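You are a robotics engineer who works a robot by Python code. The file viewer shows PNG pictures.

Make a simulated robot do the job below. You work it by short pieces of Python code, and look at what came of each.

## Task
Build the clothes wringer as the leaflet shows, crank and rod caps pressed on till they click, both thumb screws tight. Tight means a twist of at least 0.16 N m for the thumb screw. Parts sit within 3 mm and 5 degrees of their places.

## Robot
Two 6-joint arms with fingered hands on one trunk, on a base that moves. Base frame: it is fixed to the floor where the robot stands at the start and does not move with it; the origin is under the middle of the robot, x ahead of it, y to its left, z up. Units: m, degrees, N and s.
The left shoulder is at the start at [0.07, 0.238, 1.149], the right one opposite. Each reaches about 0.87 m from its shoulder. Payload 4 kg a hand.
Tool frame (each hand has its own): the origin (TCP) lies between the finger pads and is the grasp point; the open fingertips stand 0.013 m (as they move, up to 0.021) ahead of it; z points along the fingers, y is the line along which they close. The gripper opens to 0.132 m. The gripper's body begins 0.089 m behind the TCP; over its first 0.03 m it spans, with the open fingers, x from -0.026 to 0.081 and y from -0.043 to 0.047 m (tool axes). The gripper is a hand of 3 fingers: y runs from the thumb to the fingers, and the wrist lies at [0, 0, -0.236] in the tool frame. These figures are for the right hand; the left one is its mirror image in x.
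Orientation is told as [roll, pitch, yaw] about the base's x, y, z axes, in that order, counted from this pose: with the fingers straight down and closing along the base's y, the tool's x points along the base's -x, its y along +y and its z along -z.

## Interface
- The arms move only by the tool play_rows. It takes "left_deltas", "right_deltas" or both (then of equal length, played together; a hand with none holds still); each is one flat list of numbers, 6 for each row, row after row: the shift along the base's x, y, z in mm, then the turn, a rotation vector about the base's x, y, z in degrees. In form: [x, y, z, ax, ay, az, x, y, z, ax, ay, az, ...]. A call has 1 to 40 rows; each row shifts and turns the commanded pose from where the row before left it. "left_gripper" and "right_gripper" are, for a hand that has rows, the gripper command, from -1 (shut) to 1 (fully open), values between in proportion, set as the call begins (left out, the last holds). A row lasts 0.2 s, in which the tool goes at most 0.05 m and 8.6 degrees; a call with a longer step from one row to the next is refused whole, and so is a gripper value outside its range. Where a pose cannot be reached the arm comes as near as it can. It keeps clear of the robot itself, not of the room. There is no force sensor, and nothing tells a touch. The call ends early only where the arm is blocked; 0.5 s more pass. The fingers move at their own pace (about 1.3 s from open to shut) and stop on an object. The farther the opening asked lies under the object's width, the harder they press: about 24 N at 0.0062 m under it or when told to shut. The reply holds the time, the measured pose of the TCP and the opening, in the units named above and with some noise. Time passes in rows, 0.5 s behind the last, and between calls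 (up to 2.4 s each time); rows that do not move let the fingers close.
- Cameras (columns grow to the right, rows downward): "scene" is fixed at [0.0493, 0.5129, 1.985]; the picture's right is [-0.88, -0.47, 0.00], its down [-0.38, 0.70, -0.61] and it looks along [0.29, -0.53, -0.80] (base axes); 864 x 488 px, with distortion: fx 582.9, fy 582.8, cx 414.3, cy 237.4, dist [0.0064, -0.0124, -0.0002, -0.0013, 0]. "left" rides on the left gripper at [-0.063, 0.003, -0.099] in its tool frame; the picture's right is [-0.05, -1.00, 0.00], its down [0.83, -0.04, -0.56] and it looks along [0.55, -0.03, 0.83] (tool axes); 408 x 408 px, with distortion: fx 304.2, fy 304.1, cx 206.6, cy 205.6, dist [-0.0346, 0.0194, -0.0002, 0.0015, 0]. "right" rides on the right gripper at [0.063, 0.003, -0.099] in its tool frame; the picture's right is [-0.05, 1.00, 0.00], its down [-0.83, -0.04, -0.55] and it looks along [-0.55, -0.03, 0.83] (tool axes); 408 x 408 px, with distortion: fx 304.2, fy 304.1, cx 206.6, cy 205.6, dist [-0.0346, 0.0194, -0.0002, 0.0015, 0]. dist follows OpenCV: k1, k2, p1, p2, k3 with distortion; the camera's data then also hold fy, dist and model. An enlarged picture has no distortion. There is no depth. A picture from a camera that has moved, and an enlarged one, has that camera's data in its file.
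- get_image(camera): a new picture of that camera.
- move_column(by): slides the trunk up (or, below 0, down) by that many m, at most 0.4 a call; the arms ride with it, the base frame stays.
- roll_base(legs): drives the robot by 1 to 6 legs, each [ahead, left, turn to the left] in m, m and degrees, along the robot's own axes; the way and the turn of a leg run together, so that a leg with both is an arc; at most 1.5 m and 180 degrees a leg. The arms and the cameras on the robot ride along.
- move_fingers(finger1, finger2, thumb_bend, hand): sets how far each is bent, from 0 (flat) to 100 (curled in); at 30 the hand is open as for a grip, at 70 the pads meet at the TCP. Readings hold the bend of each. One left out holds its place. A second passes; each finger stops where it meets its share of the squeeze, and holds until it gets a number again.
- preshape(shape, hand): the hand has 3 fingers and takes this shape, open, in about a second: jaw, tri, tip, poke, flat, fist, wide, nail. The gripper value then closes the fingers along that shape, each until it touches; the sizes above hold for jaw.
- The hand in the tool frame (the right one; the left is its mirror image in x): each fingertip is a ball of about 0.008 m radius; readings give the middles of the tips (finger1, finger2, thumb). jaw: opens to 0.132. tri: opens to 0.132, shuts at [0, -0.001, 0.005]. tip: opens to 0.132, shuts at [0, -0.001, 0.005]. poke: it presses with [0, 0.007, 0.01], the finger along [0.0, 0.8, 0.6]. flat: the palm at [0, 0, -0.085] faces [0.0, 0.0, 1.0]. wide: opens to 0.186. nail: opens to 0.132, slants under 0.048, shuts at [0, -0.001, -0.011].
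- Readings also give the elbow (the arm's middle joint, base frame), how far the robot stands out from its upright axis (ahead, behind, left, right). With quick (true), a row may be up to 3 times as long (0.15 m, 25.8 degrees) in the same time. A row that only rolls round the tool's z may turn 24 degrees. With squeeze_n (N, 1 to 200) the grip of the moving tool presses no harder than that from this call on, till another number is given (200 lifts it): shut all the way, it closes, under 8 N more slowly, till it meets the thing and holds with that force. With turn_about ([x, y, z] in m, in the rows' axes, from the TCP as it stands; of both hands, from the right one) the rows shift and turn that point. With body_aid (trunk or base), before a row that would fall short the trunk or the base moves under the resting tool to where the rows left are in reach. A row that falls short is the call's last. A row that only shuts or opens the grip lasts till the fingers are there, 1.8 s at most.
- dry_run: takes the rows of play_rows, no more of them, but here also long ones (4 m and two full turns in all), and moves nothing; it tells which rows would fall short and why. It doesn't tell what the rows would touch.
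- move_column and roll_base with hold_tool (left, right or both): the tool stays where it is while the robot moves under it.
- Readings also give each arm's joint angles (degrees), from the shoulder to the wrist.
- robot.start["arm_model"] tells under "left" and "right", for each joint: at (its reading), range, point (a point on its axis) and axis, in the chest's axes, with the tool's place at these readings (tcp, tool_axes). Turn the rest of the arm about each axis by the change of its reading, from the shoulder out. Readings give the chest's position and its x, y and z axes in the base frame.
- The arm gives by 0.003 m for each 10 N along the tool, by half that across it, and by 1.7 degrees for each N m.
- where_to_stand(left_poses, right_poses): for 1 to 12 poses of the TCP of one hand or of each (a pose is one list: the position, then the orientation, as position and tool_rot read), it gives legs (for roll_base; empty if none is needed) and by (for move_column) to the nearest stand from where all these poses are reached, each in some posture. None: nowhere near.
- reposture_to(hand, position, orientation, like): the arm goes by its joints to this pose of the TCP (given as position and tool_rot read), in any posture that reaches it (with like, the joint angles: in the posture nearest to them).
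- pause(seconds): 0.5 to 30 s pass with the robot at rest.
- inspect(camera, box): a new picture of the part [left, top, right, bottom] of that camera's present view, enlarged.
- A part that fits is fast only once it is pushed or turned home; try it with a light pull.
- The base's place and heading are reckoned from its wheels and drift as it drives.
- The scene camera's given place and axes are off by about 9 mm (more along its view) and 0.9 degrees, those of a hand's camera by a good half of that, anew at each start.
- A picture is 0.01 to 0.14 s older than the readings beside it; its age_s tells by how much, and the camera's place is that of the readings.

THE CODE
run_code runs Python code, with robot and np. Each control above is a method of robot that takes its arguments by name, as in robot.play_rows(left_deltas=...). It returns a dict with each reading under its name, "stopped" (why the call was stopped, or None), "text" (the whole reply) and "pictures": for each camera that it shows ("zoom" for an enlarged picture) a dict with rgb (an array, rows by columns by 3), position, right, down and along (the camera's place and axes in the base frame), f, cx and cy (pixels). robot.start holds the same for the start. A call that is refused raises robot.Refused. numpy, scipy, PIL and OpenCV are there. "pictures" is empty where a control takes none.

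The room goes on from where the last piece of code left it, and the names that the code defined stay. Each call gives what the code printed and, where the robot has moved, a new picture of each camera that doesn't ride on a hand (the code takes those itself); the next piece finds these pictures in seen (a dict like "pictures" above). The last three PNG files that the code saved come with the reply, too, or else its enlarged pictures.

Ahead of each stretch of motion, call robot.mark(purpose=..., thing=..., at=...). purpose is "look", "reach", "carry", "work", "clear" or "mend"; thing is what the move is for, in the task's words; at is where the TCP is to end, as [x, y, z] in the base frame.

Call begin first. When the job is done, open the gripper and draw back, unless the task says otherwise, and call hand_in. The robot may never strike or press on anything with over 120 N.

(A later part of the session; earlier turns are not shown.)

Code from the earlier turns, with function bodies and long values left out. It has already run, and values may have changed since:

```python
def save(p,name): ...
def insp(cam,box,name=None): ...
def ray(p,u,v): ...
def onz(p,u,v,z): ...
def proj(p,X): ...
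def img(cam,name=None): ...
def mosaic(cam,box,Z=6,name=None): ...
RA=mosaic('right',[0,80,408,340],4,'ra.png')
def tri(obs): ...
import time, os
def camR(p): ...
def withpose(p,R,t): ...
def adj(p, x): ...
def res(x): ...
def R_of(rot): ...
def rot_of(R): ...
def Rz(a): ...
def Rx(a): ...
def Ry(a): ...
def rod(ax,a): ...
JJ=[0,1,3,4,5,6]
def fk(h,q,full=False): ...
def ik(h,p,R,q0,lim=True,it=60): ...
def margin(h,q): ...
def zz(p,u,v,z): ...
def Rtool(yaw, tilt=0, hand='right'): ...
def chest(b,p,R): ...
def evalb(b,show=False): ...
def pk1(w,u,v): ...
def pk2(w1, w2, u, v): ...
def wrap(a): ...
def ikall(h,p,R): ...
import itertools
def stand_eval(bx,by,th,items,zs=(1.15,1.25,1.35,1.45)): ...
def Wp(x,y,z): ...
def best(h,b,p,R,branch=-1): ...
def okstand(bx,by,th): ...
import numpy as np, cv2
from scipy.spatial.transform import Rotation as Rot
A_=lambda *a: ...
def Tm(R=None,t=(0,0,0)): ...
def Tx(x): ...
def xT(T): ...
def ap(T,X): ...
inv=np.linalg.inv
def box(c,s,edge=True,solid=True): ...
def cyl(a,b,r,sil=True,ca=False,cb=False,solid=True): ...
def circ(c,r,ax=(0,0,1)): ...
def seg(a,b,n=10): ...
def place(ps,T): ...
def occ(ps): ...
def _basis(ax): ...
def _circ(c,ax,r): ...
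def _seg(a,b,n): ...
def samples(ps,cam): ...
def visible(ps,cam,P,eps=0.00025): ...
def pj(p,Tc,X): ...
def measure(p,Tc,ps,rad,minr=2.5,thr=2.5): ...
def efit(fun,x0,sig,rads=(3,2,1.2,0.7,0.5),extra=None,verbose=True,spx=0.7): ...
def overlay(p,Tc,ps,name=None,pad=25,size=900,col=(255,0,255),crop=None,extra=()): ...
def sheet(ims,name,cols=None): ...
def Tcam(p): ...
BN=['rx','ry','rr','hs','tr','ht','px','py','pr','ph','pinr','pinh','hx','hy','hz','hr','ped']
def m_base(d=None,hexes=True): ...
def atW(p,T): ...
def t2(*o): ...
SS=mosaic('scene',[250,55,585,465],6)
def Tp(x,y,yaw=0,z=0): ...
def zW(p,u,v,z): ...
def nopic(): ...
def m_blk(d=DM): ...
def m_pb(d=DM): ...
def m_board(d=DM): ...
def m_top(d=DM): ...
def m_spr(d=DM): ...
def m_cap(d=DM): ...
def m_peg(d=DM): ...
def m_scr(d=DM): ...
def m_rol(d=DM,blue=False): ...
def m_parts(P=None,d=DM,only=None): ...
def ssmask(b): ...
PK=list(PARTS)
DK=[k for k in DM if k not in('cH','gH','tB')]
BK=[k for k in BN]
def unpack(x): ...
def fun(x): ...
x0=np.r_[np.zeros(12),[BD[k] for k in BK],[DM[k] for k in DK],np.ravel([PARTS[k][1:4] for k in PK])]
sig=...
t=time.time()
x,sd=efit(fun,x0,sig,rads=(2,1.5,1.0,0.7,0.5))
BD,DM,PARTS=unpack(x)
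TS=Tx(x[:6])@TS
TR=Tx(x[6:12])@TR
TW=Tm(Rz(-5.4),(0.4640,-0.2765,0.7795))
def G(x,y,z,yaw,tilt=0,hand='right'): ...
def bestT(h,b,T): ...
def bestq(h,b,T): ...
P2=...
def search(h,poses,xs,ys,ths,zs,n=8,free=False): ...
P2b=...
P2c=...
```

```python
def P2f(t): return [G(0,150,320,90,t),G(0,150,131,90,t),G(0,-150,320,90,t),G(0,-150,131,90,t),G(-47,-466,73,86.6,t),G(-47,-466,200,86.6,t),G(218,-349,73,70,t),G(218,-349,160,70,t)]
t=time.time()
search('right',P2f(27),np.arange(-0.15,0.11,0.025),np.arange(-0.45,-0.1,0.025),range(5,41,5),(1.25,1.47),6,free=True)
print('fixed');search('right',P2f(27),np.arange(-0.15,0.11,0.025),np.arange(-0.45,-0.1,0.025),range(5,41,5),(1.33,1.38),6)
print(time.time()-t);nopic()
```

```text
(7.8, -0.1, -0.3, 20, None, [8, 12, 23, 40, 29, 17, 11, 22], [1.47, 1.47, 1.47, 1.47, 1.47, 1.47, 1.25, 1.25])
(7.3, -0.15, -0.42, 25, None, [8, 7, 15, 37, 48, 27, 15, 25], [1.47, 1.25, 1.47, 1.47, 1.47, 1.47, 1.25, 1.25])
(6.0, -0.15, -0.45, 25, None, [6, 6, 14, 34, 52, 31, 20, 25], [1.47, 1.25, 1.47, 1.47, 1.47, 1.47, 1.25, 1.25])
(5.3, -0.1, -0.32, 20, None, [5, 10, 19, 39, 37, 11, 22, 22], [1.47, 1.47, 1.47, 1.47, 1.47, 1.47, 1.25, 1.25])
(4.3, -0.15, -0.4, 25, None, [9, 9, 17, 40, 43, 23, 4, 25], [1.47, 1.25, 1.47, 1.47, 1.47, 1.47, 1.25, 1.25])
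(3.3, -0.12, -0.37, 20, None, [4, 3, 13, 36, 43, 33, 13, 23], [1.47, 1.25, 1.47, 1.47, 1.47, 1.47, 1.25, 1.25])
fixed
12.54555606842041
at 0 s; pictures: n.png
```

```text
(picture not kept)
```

```python
PL=[G(0,0,258,90,0,'left'),G(0,0,100,90,0,'left'),G(-82,386,36,90,0,'left'),G(-1,386,36,90,0,'left'),G(-82,386,120,90,0,'left')]
print('left fixed');search('left',PL,np.arange(-0.15,0.21,0.05),np.arange(-0.55,-0.1,0.05),range(-40,21,10),(1.35,1.41,1.47),6)
print('left free');search('left',PL,np.arange(-0.15,0.21,0.05),np.arange(-0.55,-0.1,0.05),range(-40,21,10),(1.25,1.36,1.47),6,free=True)
P46=[G(-78,68,150,90),G(-78,0,115,90),G(-78,-68,150,90),G(114,-30,15,90),G(100,-348,40,0),G(113,-399,40,0),G(-7,-399,20,0,20),G(68,-230,105,90,20),G(0,-230,40,90,20),G(0,-200,100,90,65)]
print('4-6');search('right',P46,np.arange(-0.15,0.16,0.05),np.arange(-0.45,-0.1,0.05),range(-5,41,5),(1.25,1.36,1.47),6,free=True)
nopic()
```

```text
left fixed
(8.0, -0.15, -0.15, -30, 1.47, [12, 8, 48, 8, 40], '')
(7.2, -0.1, -0.2, -20, 1.47, [7, 11, 46, 21, 35], '')
(7.1, -0.1, -0.15, -30, 1.47, [7, 16, 50, 39, 44], '')
(7.0, -0.15, -0.15, -40, 1.47, [7, 29, 50, 25, 35], '')
(5.6, -0.15, -0.2, -40, 1.47, [6, 33, 47, 13, 28], '')
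(5.4, -0.15, -0.2, -20, 1.41, [5, 13, 38, 20, 27], '')
left free
(27.0, -0.1, -0.45, -30, None, [30, 34, 35, 36, 27], [1.36, 1.47, 1.36, 1.25, 1.47])
(18.6, -0.05, -0.5, -20, None, [19, 31, 33, 35, 23], [1.25, 1.47, 1.36, 1.25, 1.47])
(16.3, 0.05, -0.5, -20, None, [16, 32, 17, 41, 19], [1.47, 1.47, 1.47, 1.36, 1.47])
(15.8, 0.0, -0.5, -20, None, [16, 31, 28, 25, 39], [1.36, 1.47, 1.36, 1.36, 1.47])
(15.0, -0.05, -0.4, -30, None, [18, 30, 30, 39, 15], [1.25, 1.47, 1.47, 1.36, 1.47])
(12.7, -0.1, -0.4, -30, None, [13, 31, 25, 25, 36], [1.25, 1.47, 1.36, 1.36, 1.47])
4-6
(20.0, -0.15, -0.25, 30, None, [20, 25, 20, 21, 30, 31, 40, 40, 51, 32], [1.47, 1.47, 1.47, 1.25, 1.25, 1.25, 1.47, 1.25, 1.36, 1.36])
(19.7, -0.15, -0.3, 35, None, [20, 25, 20, 20, 38, 38, 42, 47, 47, 25], [1.47, 1.47, 1.47, 1.25, 1.36, 1.25, 1.47, 1.36, 1.36, 1.36])
(18.9, -0.15, -0.25, 35, None, [19, 25, 23, 20, 41, 38, 40, 50, 42, 25], [1.47, 1.47, 1.47, 1.25, 1.25, 1.25, 1.47, 1.36, 1.36, 1.36])
(18.0, -0.15, -0.4, 40, None, [18, 24, 18, 23, 41, 46, 39, 49, 50, 23], [1.47, 1.47, 1.47, 1.25, 1.36, 1.25, 1.47, 1.47, 1.47, 1.36])
(17.8, -0.1, -0.2, 25, None, [18, 23, 20, 31, 33, 32, 41, 46, 49, 32], [1.47, 1.47, 1.47, 1.36, 1.36, 1.25, 1.47, 1.25, 1.36, 1.36])
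(17.7, -0.1, -0.35, 40, None, [18, 23, 18, 34, 45, 44, 28, 51, 47, 27], [1.47, 1.47, 1.47, 1.36, 1.36, 1.36, 1.47, 1.47, 1.47, 1.47])
at 0 s; pictures: n.png
```

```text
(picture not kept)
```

```python
src=r'''
ST=dict(robot.start); LOG=[]
def upd(r):
    for k,v in r.items():
        if k not in('pictures',): ST[k]=v
    LOG.append({k:v for k,v in r.items() if k not in('pictures','text')})
    if r.get('stopped'): print('STOPPED:',r['stopped'])
    return r
def TB(h): return Tm(R_of(ST[h+'_tool_rot']),ST[h+'_position'])     # measured tool pose, base frame
def TT(h): return inv(TW)@TB(h)                                       # same in the wringer frame
def stand():
    c=ST['chest position'];a=ST['chest axes'];return (c[0],c[1],np.degrees(np.arctan2(a[0][1],a[0][0])),c[2])
def show(h):
    T=TT(h);print('t %.1f'%ST['time'],h,'W pos',np.round(T[:3,3]*1e3,1),'rot',np.round(rot_of(T[:3,:3]),1),'grip %.1f'%(ST[h+'_grip_width']*1e3),'bend',ST[h+'_bend'],'q',np.round(ST[h+'_joint angles']).astype(int).tolist(),'trunk %.3f'%ST['chest position'][2])
def path(Ts,v=38,w=7.5,blend=0.03,ease=True):
    """poses (base frame) -> list of poses, one a row; corners rounded"""
    P=[];Q=[]
    for A,B in zip(Ts[:-1],Ts[1:]):
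        rv=Rot.from_matrix(B[:3,:3]@A[:3,:3].T).as_rotvec()
        L=max(np.linalg.norm(B[:3,3]-A[:3,3])*1e3/v,np.degrees(np.linalg.norm(rv))/w,1e-3);n=max(int(L*20),2)
        for s in np.arange(n)/n:
            P.append(A[:3,3]+s*(B[:3,3]-A[:3,3]));Q.append(Rot.from_rotvec(rv*s).as_matrix()@A[:3,:3])
    P.append(Ts[-1][:3,3]);Q.append(Ts[-1][:3,:3]);P=np.array(P);Q=np.array(Q)
    k=int(blend*1e3/v*20)
    if len(Ts)>2 and k>1:
        P2=P.copy();Q2=Q.copy()
        for i in range(len(P)):
            j=min(k,i,len(P)-1-i);P2[i]=P[i-j:i+j+1].mean(0);U,_,Vt=np.linalg.svd(Q[i-j:i+j+1].mean(0));Q2[i]=U@Vt
        P,Q=P2,Q2
    RQ=Rot.from_matrix(Q);d=np.maximum(np.linalg.norm(np.diff(P,axis=0),axis=1)*1e3/v,np.degrees((RQ[1:]*RQ[:-1].inv()).magnitude())/w)+1e-9
    S=np.r_[0,np.cumsum(d)];n=max(1,int(np.ceil(S[-1]+(1.0 if ease and S[-1]>0.6 else 0))))
    wt=np.ones(n)
    if ease and n>2: wt[0]=wt[-1]=0.5
    s=np.cumsum(wt)/wt.sum()*S[-1]
    from scipy.spatial.transform import Slerp
    Rs=Slerp(S,RQ)(np.clip(s,0,S[-1])).as_matrix()
    return [Tm(R,[np.interp(a,S,P[:,i]) for i in range(3)]) for R,a in zip(Rs,s)]
def rows_of(T0,Ts):
    out=[]
    for T in Ts:
        out+=list((T[:3,3]-T0[:3,3])*1e3)+list(np.degrees(Rot.from_matrix(T[:3,:3]@T0[:3,:3].T).as_rotvec()));T0=T
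    return [round(float(v),3) for v in out]
def follow(h,Ts,b=None,q=None):
    b=b or stand();q=np.array(ST[h+'_joint angles'] if q is None else q);out=[]
    for T in Ts:
        s=ikall(h,*chest(b,T[:3,3],T[:3,:3]))
        if not s: out.append((-99,0,q));continue
        q2=min(s,key=lambda a:np.abs(wrap(a-q)).sum());q2=q+wrap(q2-q);out.append((margin(h,q2).min(),np.abs(q2-q).max(),q2));q=q2
    return out
def check(h,WPs,b=None,q=None,T0=None,**kw):
    Ts=path([TB(h) if T0 is None else TW@T0]+[TW@T for T in WPs],**kw);f=follow(h,Ts,b,q)
    i=int(np.argmin([a[0] for a in f]))
    print('rows',len(Ts),'min margin %.0f at row %d'%(f[i][0],i),np.round(f[i][2]).astype(int).tolist(),'max step %.0f'%max(a[1] for a in f),'end q',np.round(f[-1][2]).astype(int).tolist())
    return f[-1][2]
CMD={}
def gv(wmm): return float(np.clip(wmm/132*2-1,-1,1))
def go(h,WPs,grip=None,sq=None,hold=0,fresh=False,quiet=False,dry=True,**kw):
    """way points in the wringer frame; grip in mm"""
    if not isinstance(WPs,list): WPs=[WPs]
    T0=TB(h) if (fresh or h not in CMD) else CMD[h]
    Ts=path([T0]+[TW@T for T in WPs],**kw)+[TW@WPs[-1]]*hold
    rows=rows_of(T0,Ts)
    if dry and len(Ts)<=40:
        d=robot.dry_run(**{h+'_deltas':rows})['text']
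        if not d.startswith('every row'): print('DRY:',d); raise RuntimeError('dry run')
    for i in range(0,len(Ts),40):
        a={h+'_deltas':rows[i*6:(i+40)*6]}
        if grip is not None: a[h+'_gripper']=gv(grip)
        if sq is not None: a['squeeze_n']=sq
        r=upd(robot.play_rows(**a))
        if r.get('stopped'): CMD.pop(h,None); print(r['text'][:600]); show(h); return r
    CMD[h]=Ts[-1]
    if not quiet: show(h);print('   meas-cmd',np.round(err(h),2))
    return r
def err(h):
    A=TT(h);B=inv(TW)@CMD[h];return np.r_[(A[:3,3]-B[:3,3])*1e3,np.degrees(Rot.from_matrix(A[:3,:3]@B[:3,:3].T).as_rotvec())]
def cw(h): return inv(TW)@CMD.get(h,TB(h))
def sh(T,x=0,y=0,z=0): T=T.copy();T[:3,3]+=A_(x,y,z)/1e3;return T
def back(T,d): return T@Tm(None,(0,0,-d/1e3))
def grip(h,w,sq=None,n=1):
    a={h+'_deltas':[0]*6*n,h+'_gripper':gv(w)}
    if sq is not None: a['squeeze_n']=sq
    r=upd(robot.play_rows(**a));show(h);print('   tips',np.round(np.array(ST[h+'_fingertips'])*1e3,1).tolist());return r
def column(z):
    c0=ST['chest position'][2];r=upd(robot.move_column(by=round(z-c0,4)));CMD.clear();return r
def roll_to(bx,by,th,**kw):
    x,y,a=ST['robot x, y, heading'];d=Rz(a).T@A_(bx-x,by-y,0);t=np.radians(th-a)
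    V=np.eye(2) if abs(t)<1e-4 else np.array([[np.sin(t),np.cos(t)-1],[1-np.cos(t),np.sin(t)]])/t
    u=np.linalg.solve(V,d[:2]);r=upd(robot.roll_base(legs=[[float(u[0]),float(u[1]),float(th-a)]],**kw));CMD.clear();print('base',ST['robot x, y, heading']);return r
def mark(purpose,thing,T):
    p=(TW@T)[:3,3] if np.shape(T)==(4,4) else T
    robot.mark(purpose=purpose,thing=thing,at=[round(float(v),3) for v in p])
'''
open('mv.py','w').write(src); exec(src)
for b in [(-0.1,-0.3,20),(-0.1,-0.32,20),(-0.1,-0.33,22),(-0.08,-0.3,20)]:
    print(b)
    for z in (1.148,1.2,1.25,1.47):
        print(z,[bestq('right',b+(z,),T)[0] for T in P2f(27)])
b=(-0.1,-0.31,20,1.148)
for T in (G(218,-349,73,70,27),back(G(218,-349,73,70,27),150),G(218,-400,250,70,27)): print(bestq('right',b,T))
nopic()
```

```text
(-0.1, -0.3, 20)
1.148 [-14, 0, 1, 13, -99, -99, 21, 11]
1.2 [-12, 6, 7, 17, -99, -99, 25, 17]
1.25 [-8, 7, 12, 21, -99, -99, 11, 22]
1.47 [8, 12, 23, 40, 29, 17, -99, -99]
(-0.1, -0.32, 20)
1.148 [-12, 2, -5, 8, -99, -99, 21, 11]
1.2 [-9, 4, -1, 13, -99, -99, 26, 17]
1.25 [-6, 5, 3, 17, -99, -99, 20, 22]
1.47 [6, 11, 20, 39, 36, 13, -99, -99]
(-0.1, -0.33, 22)
1.148 [-12, 2, -1, 11, -99, -99, 21, 11]
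1.2 [-10, 6, 5, 16, -99, -99, 27, 17]
1.25 [-6, 6, 10, 20, -99, -99, 27, 23]
1.47 [7, 12, 23, 40, 39, -99, -99, -99]
(-0.08, -0.3, 20)
1.148 [-17, -2, 4, 21, -99, -99, 21, 11]
1.2 [-14, 4, 12, 21, -99, -99, 26, 17]
1.25 [-11, 5, 19, 24, -99, -99, 28, 22]
1.47 [6, 11, 26, 40, 35, -99, -99, -99]
(21, [48, 47, 0, 46, 56, -94, -162])
(5, [59, 55, 0, 48, 57, -110, -161])
(4, [78, 49, 0, 33, 39, -111, -167])
at 0 s; pictures: n.png
```

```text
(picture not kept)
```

```python
def allq(h,b,T):
    T=TW@T
    return [(round(margin(h,q).min()),np.round(q[JJ]).astype(int).tolist()) for q in ikall(h,*chest(b,T[:3,3],T[:3,:3])) if margin(h,q)[:3].min()>-5]
for T,z in zip(P2f(27),[1.47]*6+[1.2]*2): print(allq('right',(-0.1,-0.31,20,z),T))
for yaw in (0,90,180,-90):
    print(yaw,allq('right',(-0.1,-0.31,25,1.47),G(0,150,260,yaw)),allq('right',(-0.1,-0.31,25,1.47),G(0,-150,260,yaw)),allq('right',(-0.1,-0.31,25,1.25),G(100,-400,20,yaw)))
for yaw in (0,90,180,-90):
    print(yaw,allq('left',(-0.1,-0.22,-22,1.47),G(0,0,260,yaw,0,'left')),allq('left',(-0.1,-0.22,-22,1.47),G(-82,386,36,yaw,0,'left')))
nopic()
```

```text
[(7, [32, -16, 79, 9, -96, -146]), (-7, [32, -16, 79, -171, 96, 34])]
[(11, [33, -12, 43, 15, -63, -155]), (-1, [33, -12, 43, -165, 63, 25])]
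[(22, [7, 37, 107, 61, -93, -139]), (22, [7, 37, 107, -119, 93, 41]), (4, [-55, 143, 107, -157, -16, 152]), (4, [-55, 143, 107, 23, 17, -28])]
[(9, [4, 22, 79, 48, -76, -163]), (32, [4, 22, 79, -132, 76, 17])]
[(18, [-8, 48, 45, 92, -64, 154]), (43, [-8, 48, 45, -88, 64, -26])]
[(15, [-51, 85, 77, 142, -43, 157]), (15, [-51, 85, 77, -38, 43, -23]), (-1, [-64, 95, 77, 165, -39, 143]), (2, [-64, 95, 77, -15, 39, -37])]
[(5, [46, 44, 40, 55, -88, -167]), (27, [46, 44, 40, -125, 88, 13])]
[(12, [50, 47, 48, 56, -98, -160]), (17, [50, 47, 48, -124, 98, 20]), (-7, [-63, 133, 48, -171, -60, 177]), (3, [-63, 133, 48, 9, 60, -3])]
0 [(5, [41, -18, 56, -13, -98, -50]), (-3, [41, -18, 56, 167, 98, 130])] [(3, [10, 21, 104, 23, -112, -54]), (3, [10, 21, 104, -157, 112, 126])] [(30, [4, 57, 74, 57, -85, -73]), (30, [4, 57, 74, -123, 85, 107]), (-3, [-69, 123, 74, 146, -33, -85]), (-3, [-69, 123, 74, -34, 33, 95])]
90 [(5, [41, -18, 56, -13, -98, -140]), (-3, [41, -18, 56, 167, 98, 40])] [(3, [10, 21, 104, 23, -112, -144]), (3, [10, 21, 104, -157, 112, 36])] [(9, [4, 57, 74, 57, -85, -163]), (30, [4, 57, 74, -123, 85, 17]), (-3, [-69, 123, 74, 146, -33, -175]), (-3, [-69, 123, 74, -34, 33, 5])]
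180 [(5, [41, -18, 56, -13, -98, 130]), (-3, [41, -18, 56, 167, 98, -50])] [(3, [10, 21, 104, 23, -112, 126]), (3, [10, 21, 104, -157, 112, -54])] [(30, [4, 57, 74, 57, -85, 107]), (30, [4, 57, 74, -123, 85, -73]), (-3, [-69, 123, 74, 146, -33, 95]), (-3, [-69, 123, 74, -34, 33, -85])]
-90 [(5, [41, -18, 56, -13, -98, 40]), (-3, [41, -18, 56, 167, 98, -140])] [(3, [10, 21, 104, 23, -112, 36]), (3, [10, 21, 104, -157, 112, -144])] [(30, [4, 57, 74, 57, -85, 17]), (9, [4, 57, 74, -123, 85, -163]), (-3, [-69, 123, 74, 146, -33, 5]), (-3, [-69, 123, 74, -34, 33, -175])]
0 [(6, [27, -11, 82, -11, -109, 108]), (-5, [27, -11, 82, 169, 109, -72])] [(49, [-1, 33, 63, 37, -66, 91]), (21, [-1, 33, 63, -143, 66, -89])]
90 [(6, [27, -11, 82, -11, -109, -162]), (-5, [27, -11, 82, 169, 109, 18])] [(-7, [-1, 33, 63, 37, -66, -179]), (21, [-1, 33, 63, -143, 66, 1])]
180 [(6, [27, -11, 82, -11, -109, -72]), (-5, [27, -11, 82, 169, 109, 108])] [(49, [-1, 33, 63, 37, -66, -89]), (21, [-1, 33, 63, -143, 66, 91])]
-90 [(6, [27, -11, 82, -11, -109, 18]), (-5, [27, -11, 82, 169, 109, -162])] [(49, [-1, 33, 63, 37, -66, 1]), (-7, [-1, 33, 63, -143, 66, -179])]
at 0 s; pictures: n.png
```

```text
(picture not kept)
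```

```python
BR=1
def bestT(h,b,T):
    T=TW@T; bb=(-99,None)
    for q in ikall(h,*chest(b,T[:3,3],T[:3,:3])):
        if BR and q[5]*BR<0: continue
        m=margin(h,q); m[2]=min(m[2],q[3]-12)
        if m.min()>bb[0]: bb=(m.min(),q)
    return bb
search('right',P2f(27),np.arange(-0.2,0.11,0.025),np.arange(-0.4,0.0,0.025),range(5,51,5),(1.15,1.25,1.47),8,free=True)
print('blk1->right, low');search('right',[P2f(27)[i] for i in (2,3,6,7)],np.arange(-0.1,0.16,0.05),np.arange(-0.35,0.0,0.05),range(-10,41,10),(1.148,1.25),6)
print('blk2->left, high');search('right',[P2f(27)[i] for i in (0,1,4,5)],np.arange(-0.2,0.11,0.025),np.arange(-0.35,0.1,0.025),range(0,51,5),(1.4,1.47),6)
nopic()
```

```text
(-1.1, -0.15, -0.35, 25, None, [1, -1, 22, 33, 30, 21, 17, 15], [1.25, 1.15, 1.47, 1.47, 1.47, 1.47, 1.15, 1.15])
(-2.3, -0.13, -0.32, 20, None, [-2, 3, 18, 30, 29, 33, 21, 19], [1.25, 1.47, 1.47, 1.47, 1.47, 1.47, 1.15, 1.25])
(-2.9, -0.15, -0.38, 25, None, [-1, -3, 19, 29, 37, 21, 24, 23], [1.15, 1.15, 1.47, 1.47, 1.47, 1.47, 1.15, 1.25])
(-2.9, -0.08, -0.25, 20, None, [-3, 1, 33, 42, 13, 3, 21, 22], [1.47, 1.47, 1.47, 1.47, 1.47, 1.47, 1.15, 1.25])
(-3.5, -0.1, -0.27, 20, None, [-4, 1, 28, 38, 17, 22, 21, 22], [1.47, 1.47, 1.47, 1.47, 1.47, 1.47, 1.15, 1.25])
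(-3.6, -0.13, -0.3, 20, None, [-4, 3, 21, 33, 18, 35, 10, 15], [1.47, 1.47, 1.47, 1.47, 1.47, 1.47, 1.15, 1.15])
(-4.2, -0.15, -0.4, 25, None, [2, -4, 17, 26, 43, 23, 24, 25], [1.15, 1.15, 1.47, 1.47, 1.47, 1.47, 1.15, 1.25])
blk1->right, low
(19.9, -0.05, -0.3, 20, 1.25, [20, 24, 32, 25], '')
(17.7, 0.0, -0.2, 10, 1.25, [21, 25, 27, 18], '')
(16.1, 0.0, -0.2, 10, 1.148, [21, 20, 16, 16], '')
(14.1, -0.05, -0.3, 20, 1.148, [14, 19, 23, 26], '')
(14.1, 0.0, -0.25, 10, 1.25, [14, 18, 27, 18], '')
(14.0, 0.05, -0.15, 0, 1.25, [21, 20, 20, 14], '')
blk2->left, high
(2.7, -0.18, -0.27, 20, 1.4, [3, 5, 17, 45], '')
(1.4, -0.1, -0.2, 15, 1.4, [1, 2, 4, 34], '')
(0.6, -0.18, -0.3, 20, 1.4, [1, 4, 29, 39], '')
(0.3, -0.15, -0.32, 25, 1.47, [0, 4, 20, 23], '')
(-0.0, -0.13, -0.22, 15, 1.4, [0, 1, 11, 42], '')
(-0.7, -0.15, -0.25, 15, 1.4, [-1, 1, 12, 38], '')
at 0 s; pictures: n.png
```

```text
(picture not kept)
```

```python
Q=P2f(27)
search('right',[Q[i] for i in (2,3,4,5,6,7)],np.arange(-0.2,0.11,0.025),np.arange(-0.5,-0.1,0.025),range(0,41,5),(1.148,1.22,1.3,1.36),6)
print('blk2+right');search('right',[Q[i] for i in (2,3,4,5)],np.arange(-0.2,0.11,0.025),np.arange(-0.4,-0.1,0.025),range(0,31,5),(1.148,1.25),5)
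print('left end');search('right',[Q[i] for i in (0,1)],np.arange(-0.1,0.11,0.05),np.arange(-0.25,0.01,0.05),range(0,51,10),(1.148,1.25,1.33),8)
nopic()
```

```text
blk2+right
(17.0, -0.05, -0.1, 5, 1.25, [21, 17, 17, 25], '')
(15.2, -0.2, -0.2, 20, 1.25, [16, 19, 15, 31], '')
(14.4, -0.0, -0.1, 0, 1.25, [17, 14, 18, 32], '')
(13.7, -0.18, -0.15, 20, 1.148, [21, 31, 14, 14], '')
(13.6, -0.2, -0.17, 20, 1.148, [14, 20, 14, 18], '')
left end
(29.6, -0.1, -0.05, 30, 1.25, [30, 33], '')
(28.7, -0.1, -0.05, 30, 1.33, [29, 39], '')
(22.0, -0.05, -0.0, 20, 1.33, [22, 29], '')
(21.7, -0.1, -0.05, 30, 1.148, [22, 29], '')
(20.1, -0.05, -0.0, 20, 1.25, [20, 25], '')
(19.1, -0.05, -0.1, 30, 1.25, [19, 23], '')
(18.2, -0.05, -0.1, 30, 1.33, [18, 31], '')
(17.6, -0.1, -0.2, 40, 1.33, [18, 34], '')
at 0 s; pictures: n.png
```

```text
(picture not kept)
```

```python
VIEWS=[dict(h='right',p=RA,TB=Tm(R_of(robot.start['right_tool_rot']),robot.start['right_position']),TC=TR,st=0)]
gB2=G(-46.6,-466.2,72,86.6,27)
mark('reach','bearing block',back(gB2,90))
column(1.25); print(ST['text'])
roll_to(-0.05,-0.1,5); print(ST['text'])
P1=mosaic('right',[0,0,408,408],3,'p.png')
```

```text
time: 1.8
left_position: [0.4809, 0.6583, 1.2249]
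left_tool_rot: [0.0, 0.1, -0.2]
left_grip_width: 0.1322
left_shape: jaw
left_bend: [30.0, 30.0, 30.0]
left_fingertips: [[-0.0116, 0.0743, 0.0054], [0.0125, 0.0739, 0.0052], [-0.0004, -0.0747, 0.0037]]
left_joint angles: [-37.2, 134.6, 0.0, 37.2, 145.3, -94.6, 55.2]
left_elbow: [0.2288, 0.4645, 1.4147]
right_position: [0.2596, -0.3663, 1.2273]
right_tool_rot: [-0.2, 0.1, 0.0]
right_grip_width: 0.132
right_shape: jaw
right_bend: [30.0, 30.0, 30.0]
right_fingertips: [[0.0119, 0.074, 0.0051], [-0.0116, 0.0732, 0.0052], [-0.0003, -0.0747, 0.0037]]
right_joint angles: [44.0, 100.5, 0.0, 132.5, -51.4, 115.3, 137.1]
right_elbow: [0.0519, -0.5495, 1.3142]
trunk travel left (down, up): [-0.696, 0.244]
robot x, y, heading: [0.0032, -0.0028, -0.0]
stands out: [0.568, 0.235, 0.741, 0.628]
chest position: [0.004, -0.0004, 1.2507]
chest axes: [[1.0, -0.0001, -0.0026], [0.0001, 1.0, 0.0001], [0.0026, -0.0001, 1.0]]
base [-0.0471, -0.0984, 5.1]
time: 3.6
left_position: [0.3662, 0.6009, 1.2267]
left_tool_rot: [0.2, 0.0, 5.1]
left_grip_width: 0.1322
left_shape: jaw
left_bend: [30.0, 30.0, 30.0]
left_fingertips: [[-0.0116, 0.0743, 0.0054], [0.0125, 0.0739, 0.0052], [-0.0004, -0.0747, 0.0037]]
left_joint angles: [-37.2, 134.7, 0.0, 37.1, 145.4, -94.7, 55.2]
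left_elbow: [0.1384, 0.3881, 1.414]
right_position: [0.2399, -0.4386, 1.2271]
right_tool_rot: [-0.1, 0.1, 5.3]
right_grip_width: 0.132
right_shape: jaw
right_bend: [30.0, 30.0, 30.0]
right_fingertips: [[0.0119, 0.074, 0.0051], [-0.0116, 0.0732, 0.0052], [-0.0003, -0.0747, 0.0037]]
right_joint angles: [43.9, 100.6, 0.0, 132.4, -51.4, 115.2, 137.0]
right_elbow: [0.0477, -0.6394, 1.3159]
trunk travel left (down, up): [-0.697, 0.243]
robot x, y, heading: [-0.0471, -0.0984, 5.1]
stands out: [0.566, 0.271, 0.74, 0.628]
chest position: [-0.0508, -0.0969, 1.2516]
chest axes: [[0.9959, 0.0907, -0.0012], [-0.0907, 0.9959, 0.0006], [0.0012, -0.0005, 1.0]]
at 4 s; pictures: scene, p.png
```

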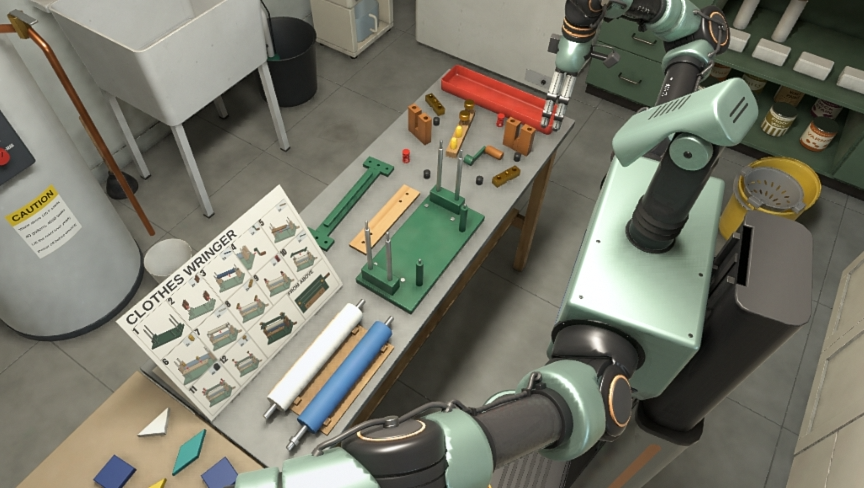

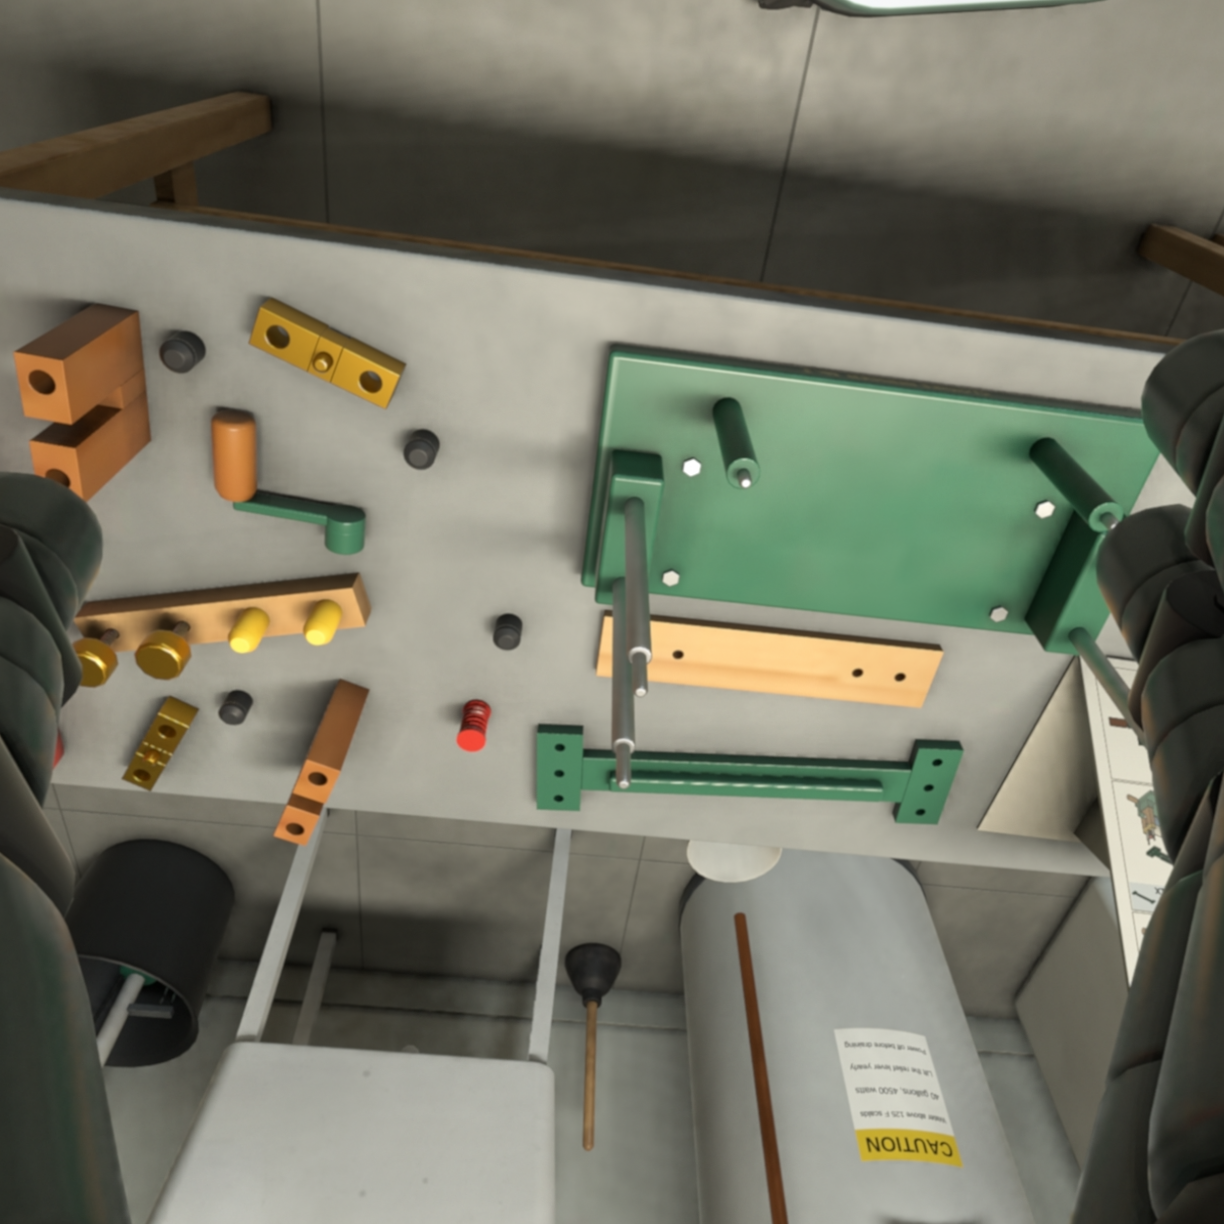

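```python
def mount_nom(h):
    s=1 if h=='right' else -1
    r=A_(-0.05,1,0) if h=='right' else A_(-0.05,-1,0); a=A_(-0.55*s,-0.03,0.83); d=A_(-0.83*s,-0.04,-0.55)
    U,_,Vt=np.linalg.svd(np.stack([r,d,a],1)); return Tm(U@Vt,(0.063*s,0.003,-0.099))
p=img('right'); print(xT(inv(TB('right'))@Tcam(P1)),xT(inv(TB('right'))@Tcam(p)),xT(inv(VIEWS[0]['TB'])@Tcam(RA)),xT(mount_nom('right')))
print(Tcam(p)[:3,3],Tcam(P1)[:3,3])
def m_hand(h,tips=None,r=12.5):
    tips=np.array(ST[h+'_fingertips'] if tips is None else tips)*1e3; ps=[]
    for t in tips:
        s=1 if t is None else (1 if abs(t[0])>5 else -1)
        k=t+[0,0,-36]; b=A_(t[0],s*41,-92)
        ps+=[cyl(k+[0,0,-10],t+[0,0,9],r-1.5,sil=False),cyl(b,k+(k-b)*0.15,r+2,sil=False),cyl(t+[-r,0,-18],t+[r,0,-18],r,sil=False)]
    return ps+[box((0,0,-170),(56,92,160),edge=False)]
SS=mosaic('scene',[250,55,585,465],6);ss=atW(SS,TS)
print('cap4',zW(ss,(517.5-250)*6,(159.5-55)*6,0))
DM.update(uR=12.5,uL=22,uA=68,uT=8,uH=12,uE=52)
def m_crank(d=DM):
    # hub axis along x, socket face at x=0, arm along -y, handle towards -x
    return [cyl((0,0,0),(-d['uL'],0,0),d['uR'],ca=True,cb=True),box((-d['uL']+d['uT']/2,-d['uA']/2-3,0),(d['uT'],d['uA']+6,14),edge=False),
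      seg((-d['uL']+d['uT'],-16,6),(-d['uL']+d['uT'],-d['uA'],6)),cyl((-d['uL']-6,-d['uA'],0),(-d['uL']-d['uE']+5,-d['uA'],0),d['uH']),cyl((-d['uL'],-d['uA'],0),(-d['uL']-d['uE'],-d['uA'],0),d['uH']-3,sil=False)]
PARTS['cap4']=[m_cap,*zW(ss,(517.5-250)*6,(159.5-55)*6,0)[:2],0,0]
PARTS['crank']=[m_crank,47,-331,-5,12.5]
sheet([overlay(SS,TS,m_parts(),size=1000,crop=[1200,300,1750,850])],'o.png')
```

```text
[ 63.2063   3.4652 -98.996  -25.8553 -27.2926  90.0729] [ 63.2063   3.4652 -98.996  -25.8553 -27.2926  90.0729] [ 62.8      2.9575 -98.1109 -25.7646 -27.2296  89.9473] [ 63.       3.     -99.     -25.7112 -27.1619  89.9247]
[ 0.1768 -0.4408  1.3262] [ 0.1768 -0.4408  1.3262]
cap4 [ -71.5 -425.4    0. ]
Traceback (most recent call last):
  File "code30", line 24, in <module>
    sheet([overlay(SS,TS,m_parts(),size=1000,crop=[1200,300,1750,850])],'o.png')
                         ~~~~~~~^^
  File "code19", line 25, in m_parts
    P=P or PARTS; return sum([place(v[0](d),Tp(*v[1:])) for k,v in P.items() if only is None or k in only],[])
                                    ~~~~^^^
  File "code30", line 20, in m_crank
    return [cyl((0,0,0),(-d['uL'],0,0),d['uR'],ca=True,cb=True),box((-d['uL']+d['uT']/2,-d['uA']/2-3,0),(d['uT'],d['uA']+6,14),edge=False),
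                          ~^^^^^^
KeyError: 'uL'
at 4 s; pictures: 143_zoom.png, 144_zoom.png, 145_zoom.png
```

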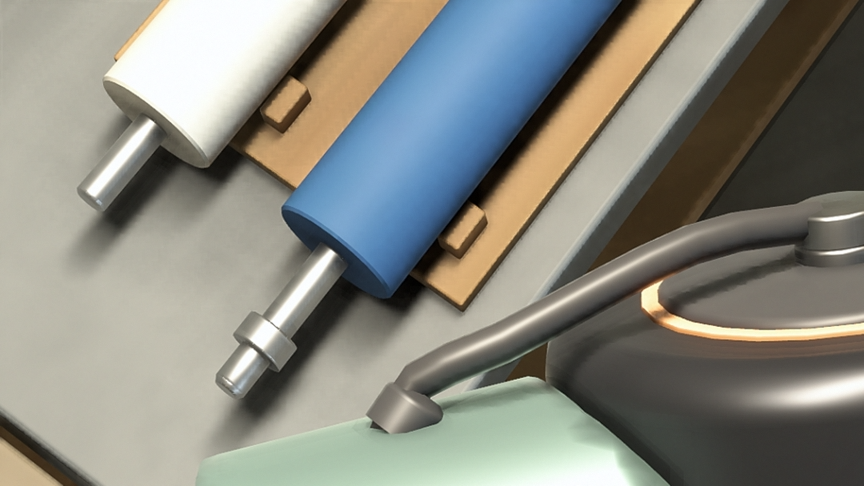

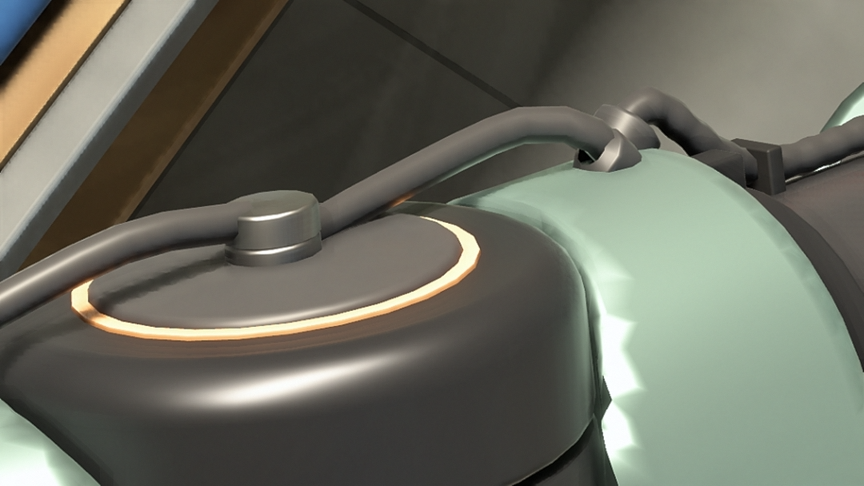

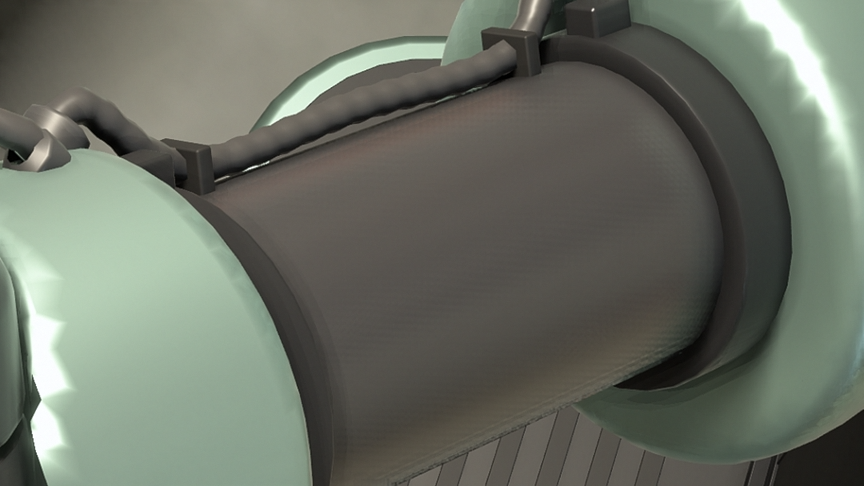

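```python
_D=m_blk.__defaults__[0]; _D.update(DM); DM=_D; m_crank.__defaults__=(DM,)
MN={'right':inv(TB('right'))@Tcam(P1)}
MN['right'][:3,3]=(0.063,0.0032,-0.0986)
TC1=inv(TW)@Tcam(P1)@inv(inv(TW)@Tcam(RA))@TR if False else inv(TW)@Tcam(P1)@(inv(inv(TW)@Tcam(RA))@TR)
def hand_occ(h,TC,tips=None): return place(m_hand(h,tips),TC@inv(MN[h]))
ps=m_base()+m_parts()
x,sd=efit(lambda x:[(P1,Tx(x)@TC1,ps+hand_occ('right',Tx(x)@TC1))],np.zeros(6),[5,5,5,1,1,1],rads=(6,4,3,2,1.2,0.7)); print(x); TC1=Tx(x)@TC1
sheet([overlay(SS,TS,m_parts(),size=700,crop=[1200,300,1750,850]),overlay(P1,TC1,ps+hand_occ('right',TC1),size=900,crop=[0,250,800,900])],'o.png')
```

```text
fit n,med px: [(1965, 0.52)]
[-2.5348 -2.3255  0.4476 -0.0817 -0.0283 -0.0539]
at 4 s; pictures: o.png
```

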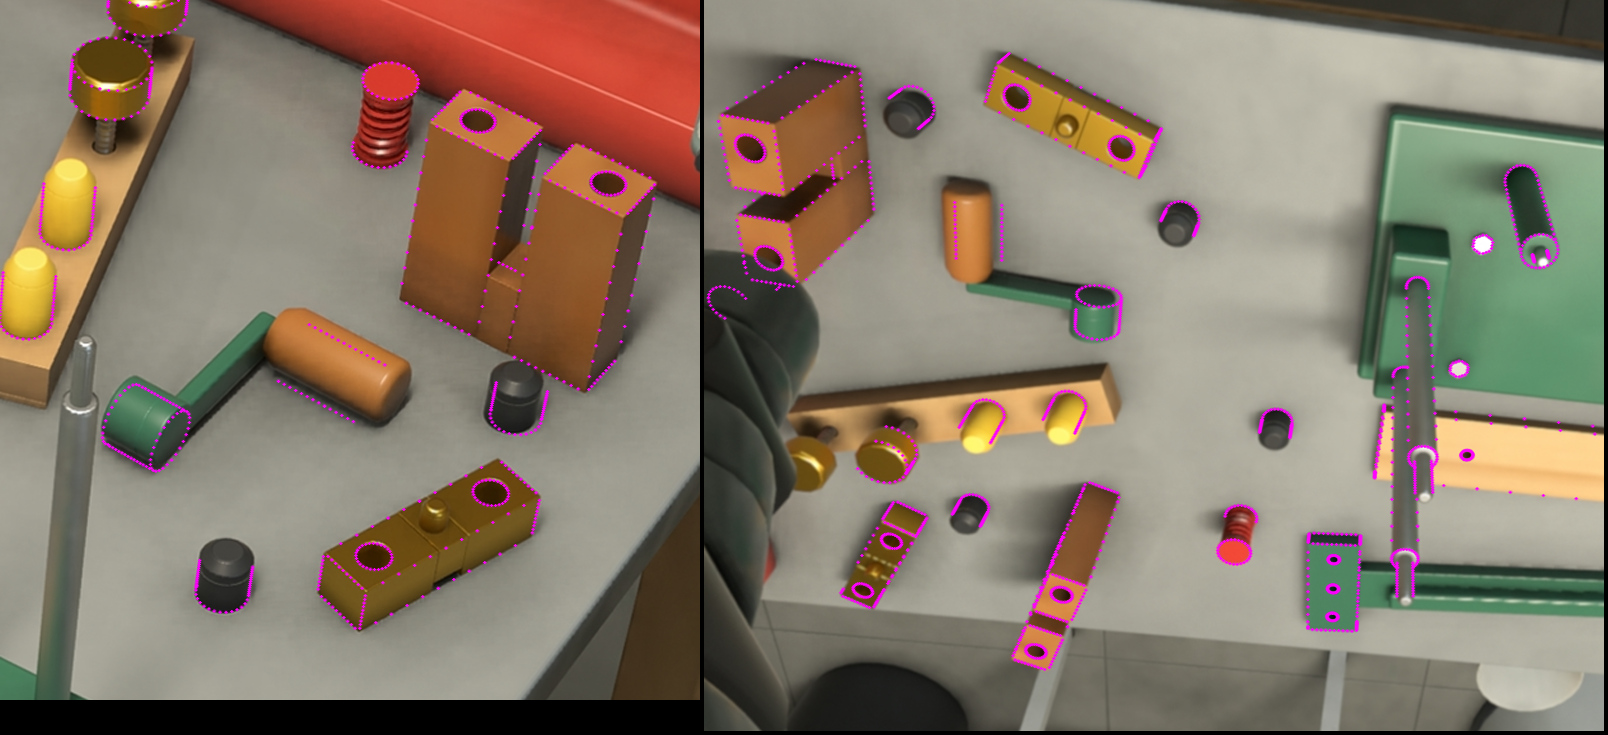

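```python
DM.update(uA=75); PARTS['cap4'][1:3]=[-69.5,-424]
VIEWS.append(dict(h='right',p=P1,TB=TB('right'),TC=TC1,st=1))
TW=Tx([2.6,2.1,0,0,0,0])@TW
check('right',[back(gB2,80)])
go('right',[back(gB2,80)],grip=114)
P2_=mosaic('right',[0,0,408,408],3,'p.png')
print(xT(inv(TB('right'))@Tcam(P2_)))
```

```text
rows 14 min margin -99 at row 0 [44, 101, 0, 132, -51, 115, 137] max step 167 end q [25, 70, 0, 35, -100, 104, -30]
DRY: right hand would fall short: row 1, 2, 3, 4, 5, 6, 7, 8, 9, 10, 11, 12, 13, 14 (row 1: joint 5 at its end (1 is at the shoulder); short by 0.017 m and 3.0 degrees; the last pose is in reach with the trunk moved by -0.05 m; with body_aid the robot looks for a place from which the rows are in reach)
right fingertips at the last pose, as now bent (base frame): [[0.294, -0.766, 0.914], [0.298, -0.745, 0.925], [0.443, -0.779, 0.921]]
Traceback (most recent call last):
  File "code32", line 6, in <module>
    go('right',[back(gB2,80)],grip=114)
    ~~^^^^^^^^^^^^^^^^^^^^^^^^^^^^^^^^^
RuntimeError: dry run
at 4 s; pictures: scene
```

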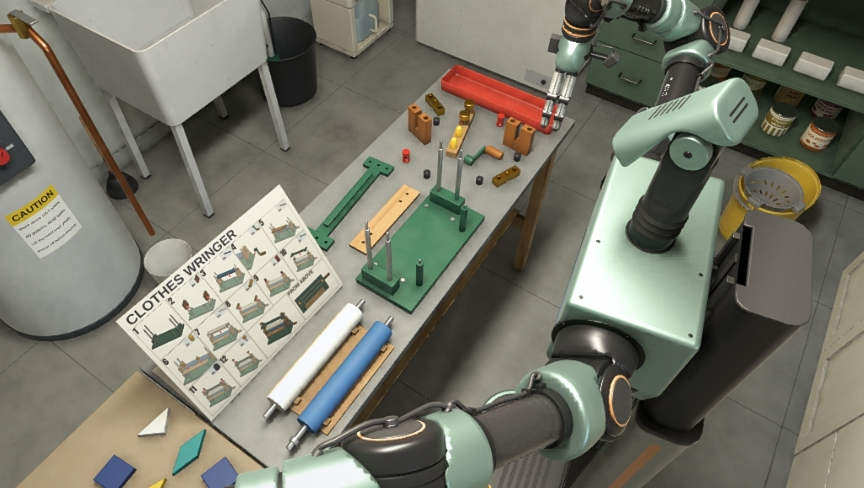

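```python
def jsim(h,T,br=None,show_=True):
    b=stand();Tb=TW@T;q0=np.array(ST[h+'_joint angles'])
    s=[q for q in ikall(h,*chest(b,Tb[:3,3],Tb[:3,:3])) if margin(h,q).min()>0 and (br is None or q[5]*br>0)]
    q=max(s,key=lambda q:min(margin(h,q).min(),15)*20-np.abs(q-q0).sum()*0.2)
    if show_:
        print('goal q',np.round(q),'margin',round(margin(h,q).min()))
        for a in np.linspace(0,1,7):
            p,R,pts,_=fk(h,q0+a*(q-q0),True);f=lambda v:np.round(ap(inv(TW),Rz(b[2])@v+[b[0],b[1],b[3]])*1e3)
            print('  tcp',f(p),'wrist',f(pts[4]),'elbow',f(pts[2]))
    return q
def repo(h,T,q):
    Tb=TW@T;r=upd(robot.reposture_to(hand=h,position=[float(v) for v in Tb[:3,3]],orientation=[float(v) for v in rot_of(Tb[:3,:3])],like=[float(v) for v in q]));CMD[h]=Tb;show(h);print('   meas-cmd',np.round(err(h),2));CMD.pop(h);return r
q=jsim('right',back(gB2,80),1)
check('right',[gB2,sh(gB2,z=60),G(0,-250,300,90,27),G(0,-150,322,90,27),G(0,-150,131,90,27)],q=q,T0=back(gB2,80))
nopic()
```

```text
Traceback (most recent call last):
  File "code33", line 14, in <module>
    q=jsim('right',back(gB2,80),1)
  File "code33", line 5, in jsim
    q=max(s,key=lambda q:min(margin(h,q).min(),15)*20-np.abs(q-q0).sum()*0.2)
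ValueError: max() iterable argument is empty
at 4 s; pictures: none, as the robot has not moved
```

```python
print(stand())
for d in (0,20,40,60,80): print(d,allq('right',stand(),back(gB2,d)),allq('right',stand(),sh(gB2,z=d)))
for T in (G(0,-300,200,90,27),G(0,-300,322,90,27),G(0,-150,322,90,27),G(0,-150,131,90,27)): print(allq('right',stand(),T))
nopic()
```

```text
(-0.0508, -0.0969, np.float64(5.203765874690935), 1.2516)
0 [(17, [31, 61, 25, 70, -98, 140]), (17, [31, 61, 25, -110, 98, -40])] [(17, [31, 61, 25, 70, -98, 140]), (17, [31, 61, 25, -110, 98, -40])]
20 [(15, [35, 61, 22, 67, -100, 139]), (15, [35, 61, 22, -113, 100, -41])] [(16, [26, 63, 31, 75, -99, 145]), (16, [26, 63, 31, -105, 99, -35])]
40 [(2, [56, 61, 4, 48, -98, 130]), (2, [56, 61, 4, -132, 99, -50]), (14, [42, 62, 17, 60, -101, 136]), (14, [42, 62, 17, -120, 101, -44])] [(14, [23, 65, 36, 79, -101, 148]), (14, [23, 65, 36, -101, 101, -32])]
60 [] [(13, [21, 68, 40, 83, -102, 150]), (13, [21, 68, 40, -97, 102, -30])]
80 [] [(12, [20, 70, 42, 86, -103, 152]), (12, [20, 70, 42, -94, 103, -28]), (-9, [-64, 110, 42, 173, -79, 134]), (2, [-64, 110, 42, -7, 79, -46])]
[(-4, [13, 70, 79, 95, -98, -176]), (17, [13, 70, 79, -85, 98, 4]), (7, [-33, 110, 79, 146, -66, 165]), (33, [-33, 110, 79, -34, 66, -15])]
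[(0, [32, 70, 79, 95, -115, -167]), (0, [32, 70, 79, -85, 115, 13]), (-4, [-13, 110, 79, 139, -82, 176]), (33, [-13, 110, 79, -41, 82, -4])]
[(-3, [36, 53, 100, 89, -118, -142]), (-3, [36, 53, 100, -91, 118, 38]), (-2, [-18, 127, 100, 153, -60, -174]), (20, [-18, 127, 100, -27, 60, 6])]
[(13, [12, 49, 96, 76, -98, -159]), (17, [12, 49, 96, -104, 98, 21]), (-8, [-50, 131, 96, 172, -37, 160]), (16, [-50, 131, 96, -8, 37, -20])]
at 4 s; pictures: n.png
```

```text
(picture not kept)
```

```python
T=sh(gB2,z=70)
q=jsim('right',T,1)
q=[a for a in ikall('right',*chest(stand(),(TW@T)[:3,3],(TW@T)[:3,:3])) if a[1]<90 and a[5]>0 and margin('right',a).min()>0][0];print(q)
repo('right',T,q)
P2_=mosaic('right',[0,0,408,408],3,'p.png')
print(xT(inv(TB('right'))@Tcam(P2_)))
```

```text
goal q [ 20.  69.   0.  41. -96. 102. -29.] margin 13
  tcp [-214. -185.  450.] wrist [-214. -185.  686.] elbow [-382. -407.  536.]
  tcp [-139. -205.  464.] wrist [-152. -249.  696.] elbow [-359. -406.  515.]
  tcp [ -71. -246.  454.] wrist [ -95. -322.  676.] elbow [-339. -404.  490.]
  tcp [ -17. -303.  413.] wrist [ -51. -398.  627.] elbow [-322. -400.  464.]
  tcp [  10. -365.  343.] wrist [ -25. -469.  552.] elbow [-310. -393.  435.]
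  tcp [   2. -423.  248.] wrist [ -25. -529.  457.] elbow [-302. -385.  405.]
  tcp [ -46. -466.  142.] wrist [ -53. -573.  353.] elbow [-299. -375.  375.]
[ 20.4729  68.8709   0.      40.932  -95.6391 102.1508 -28.5788]
t 8.8 right W pos [ -45.7 -466.   142. ] rot [  0.4 -26.9  86.4] grip 132.0 bend [30.0, 30.0, 30.0] q [19, 70, 0, 42, -94, 102, -28] trunk 1.251
   meas-cmd [ 0.95  0.24  0.   -0.08  0.36 -0.02]
[ 64.2433   4.6146 -98.2726 -25.7925 -27.5144  90.0719]
at 9 s; pictures: scene, p.png
```

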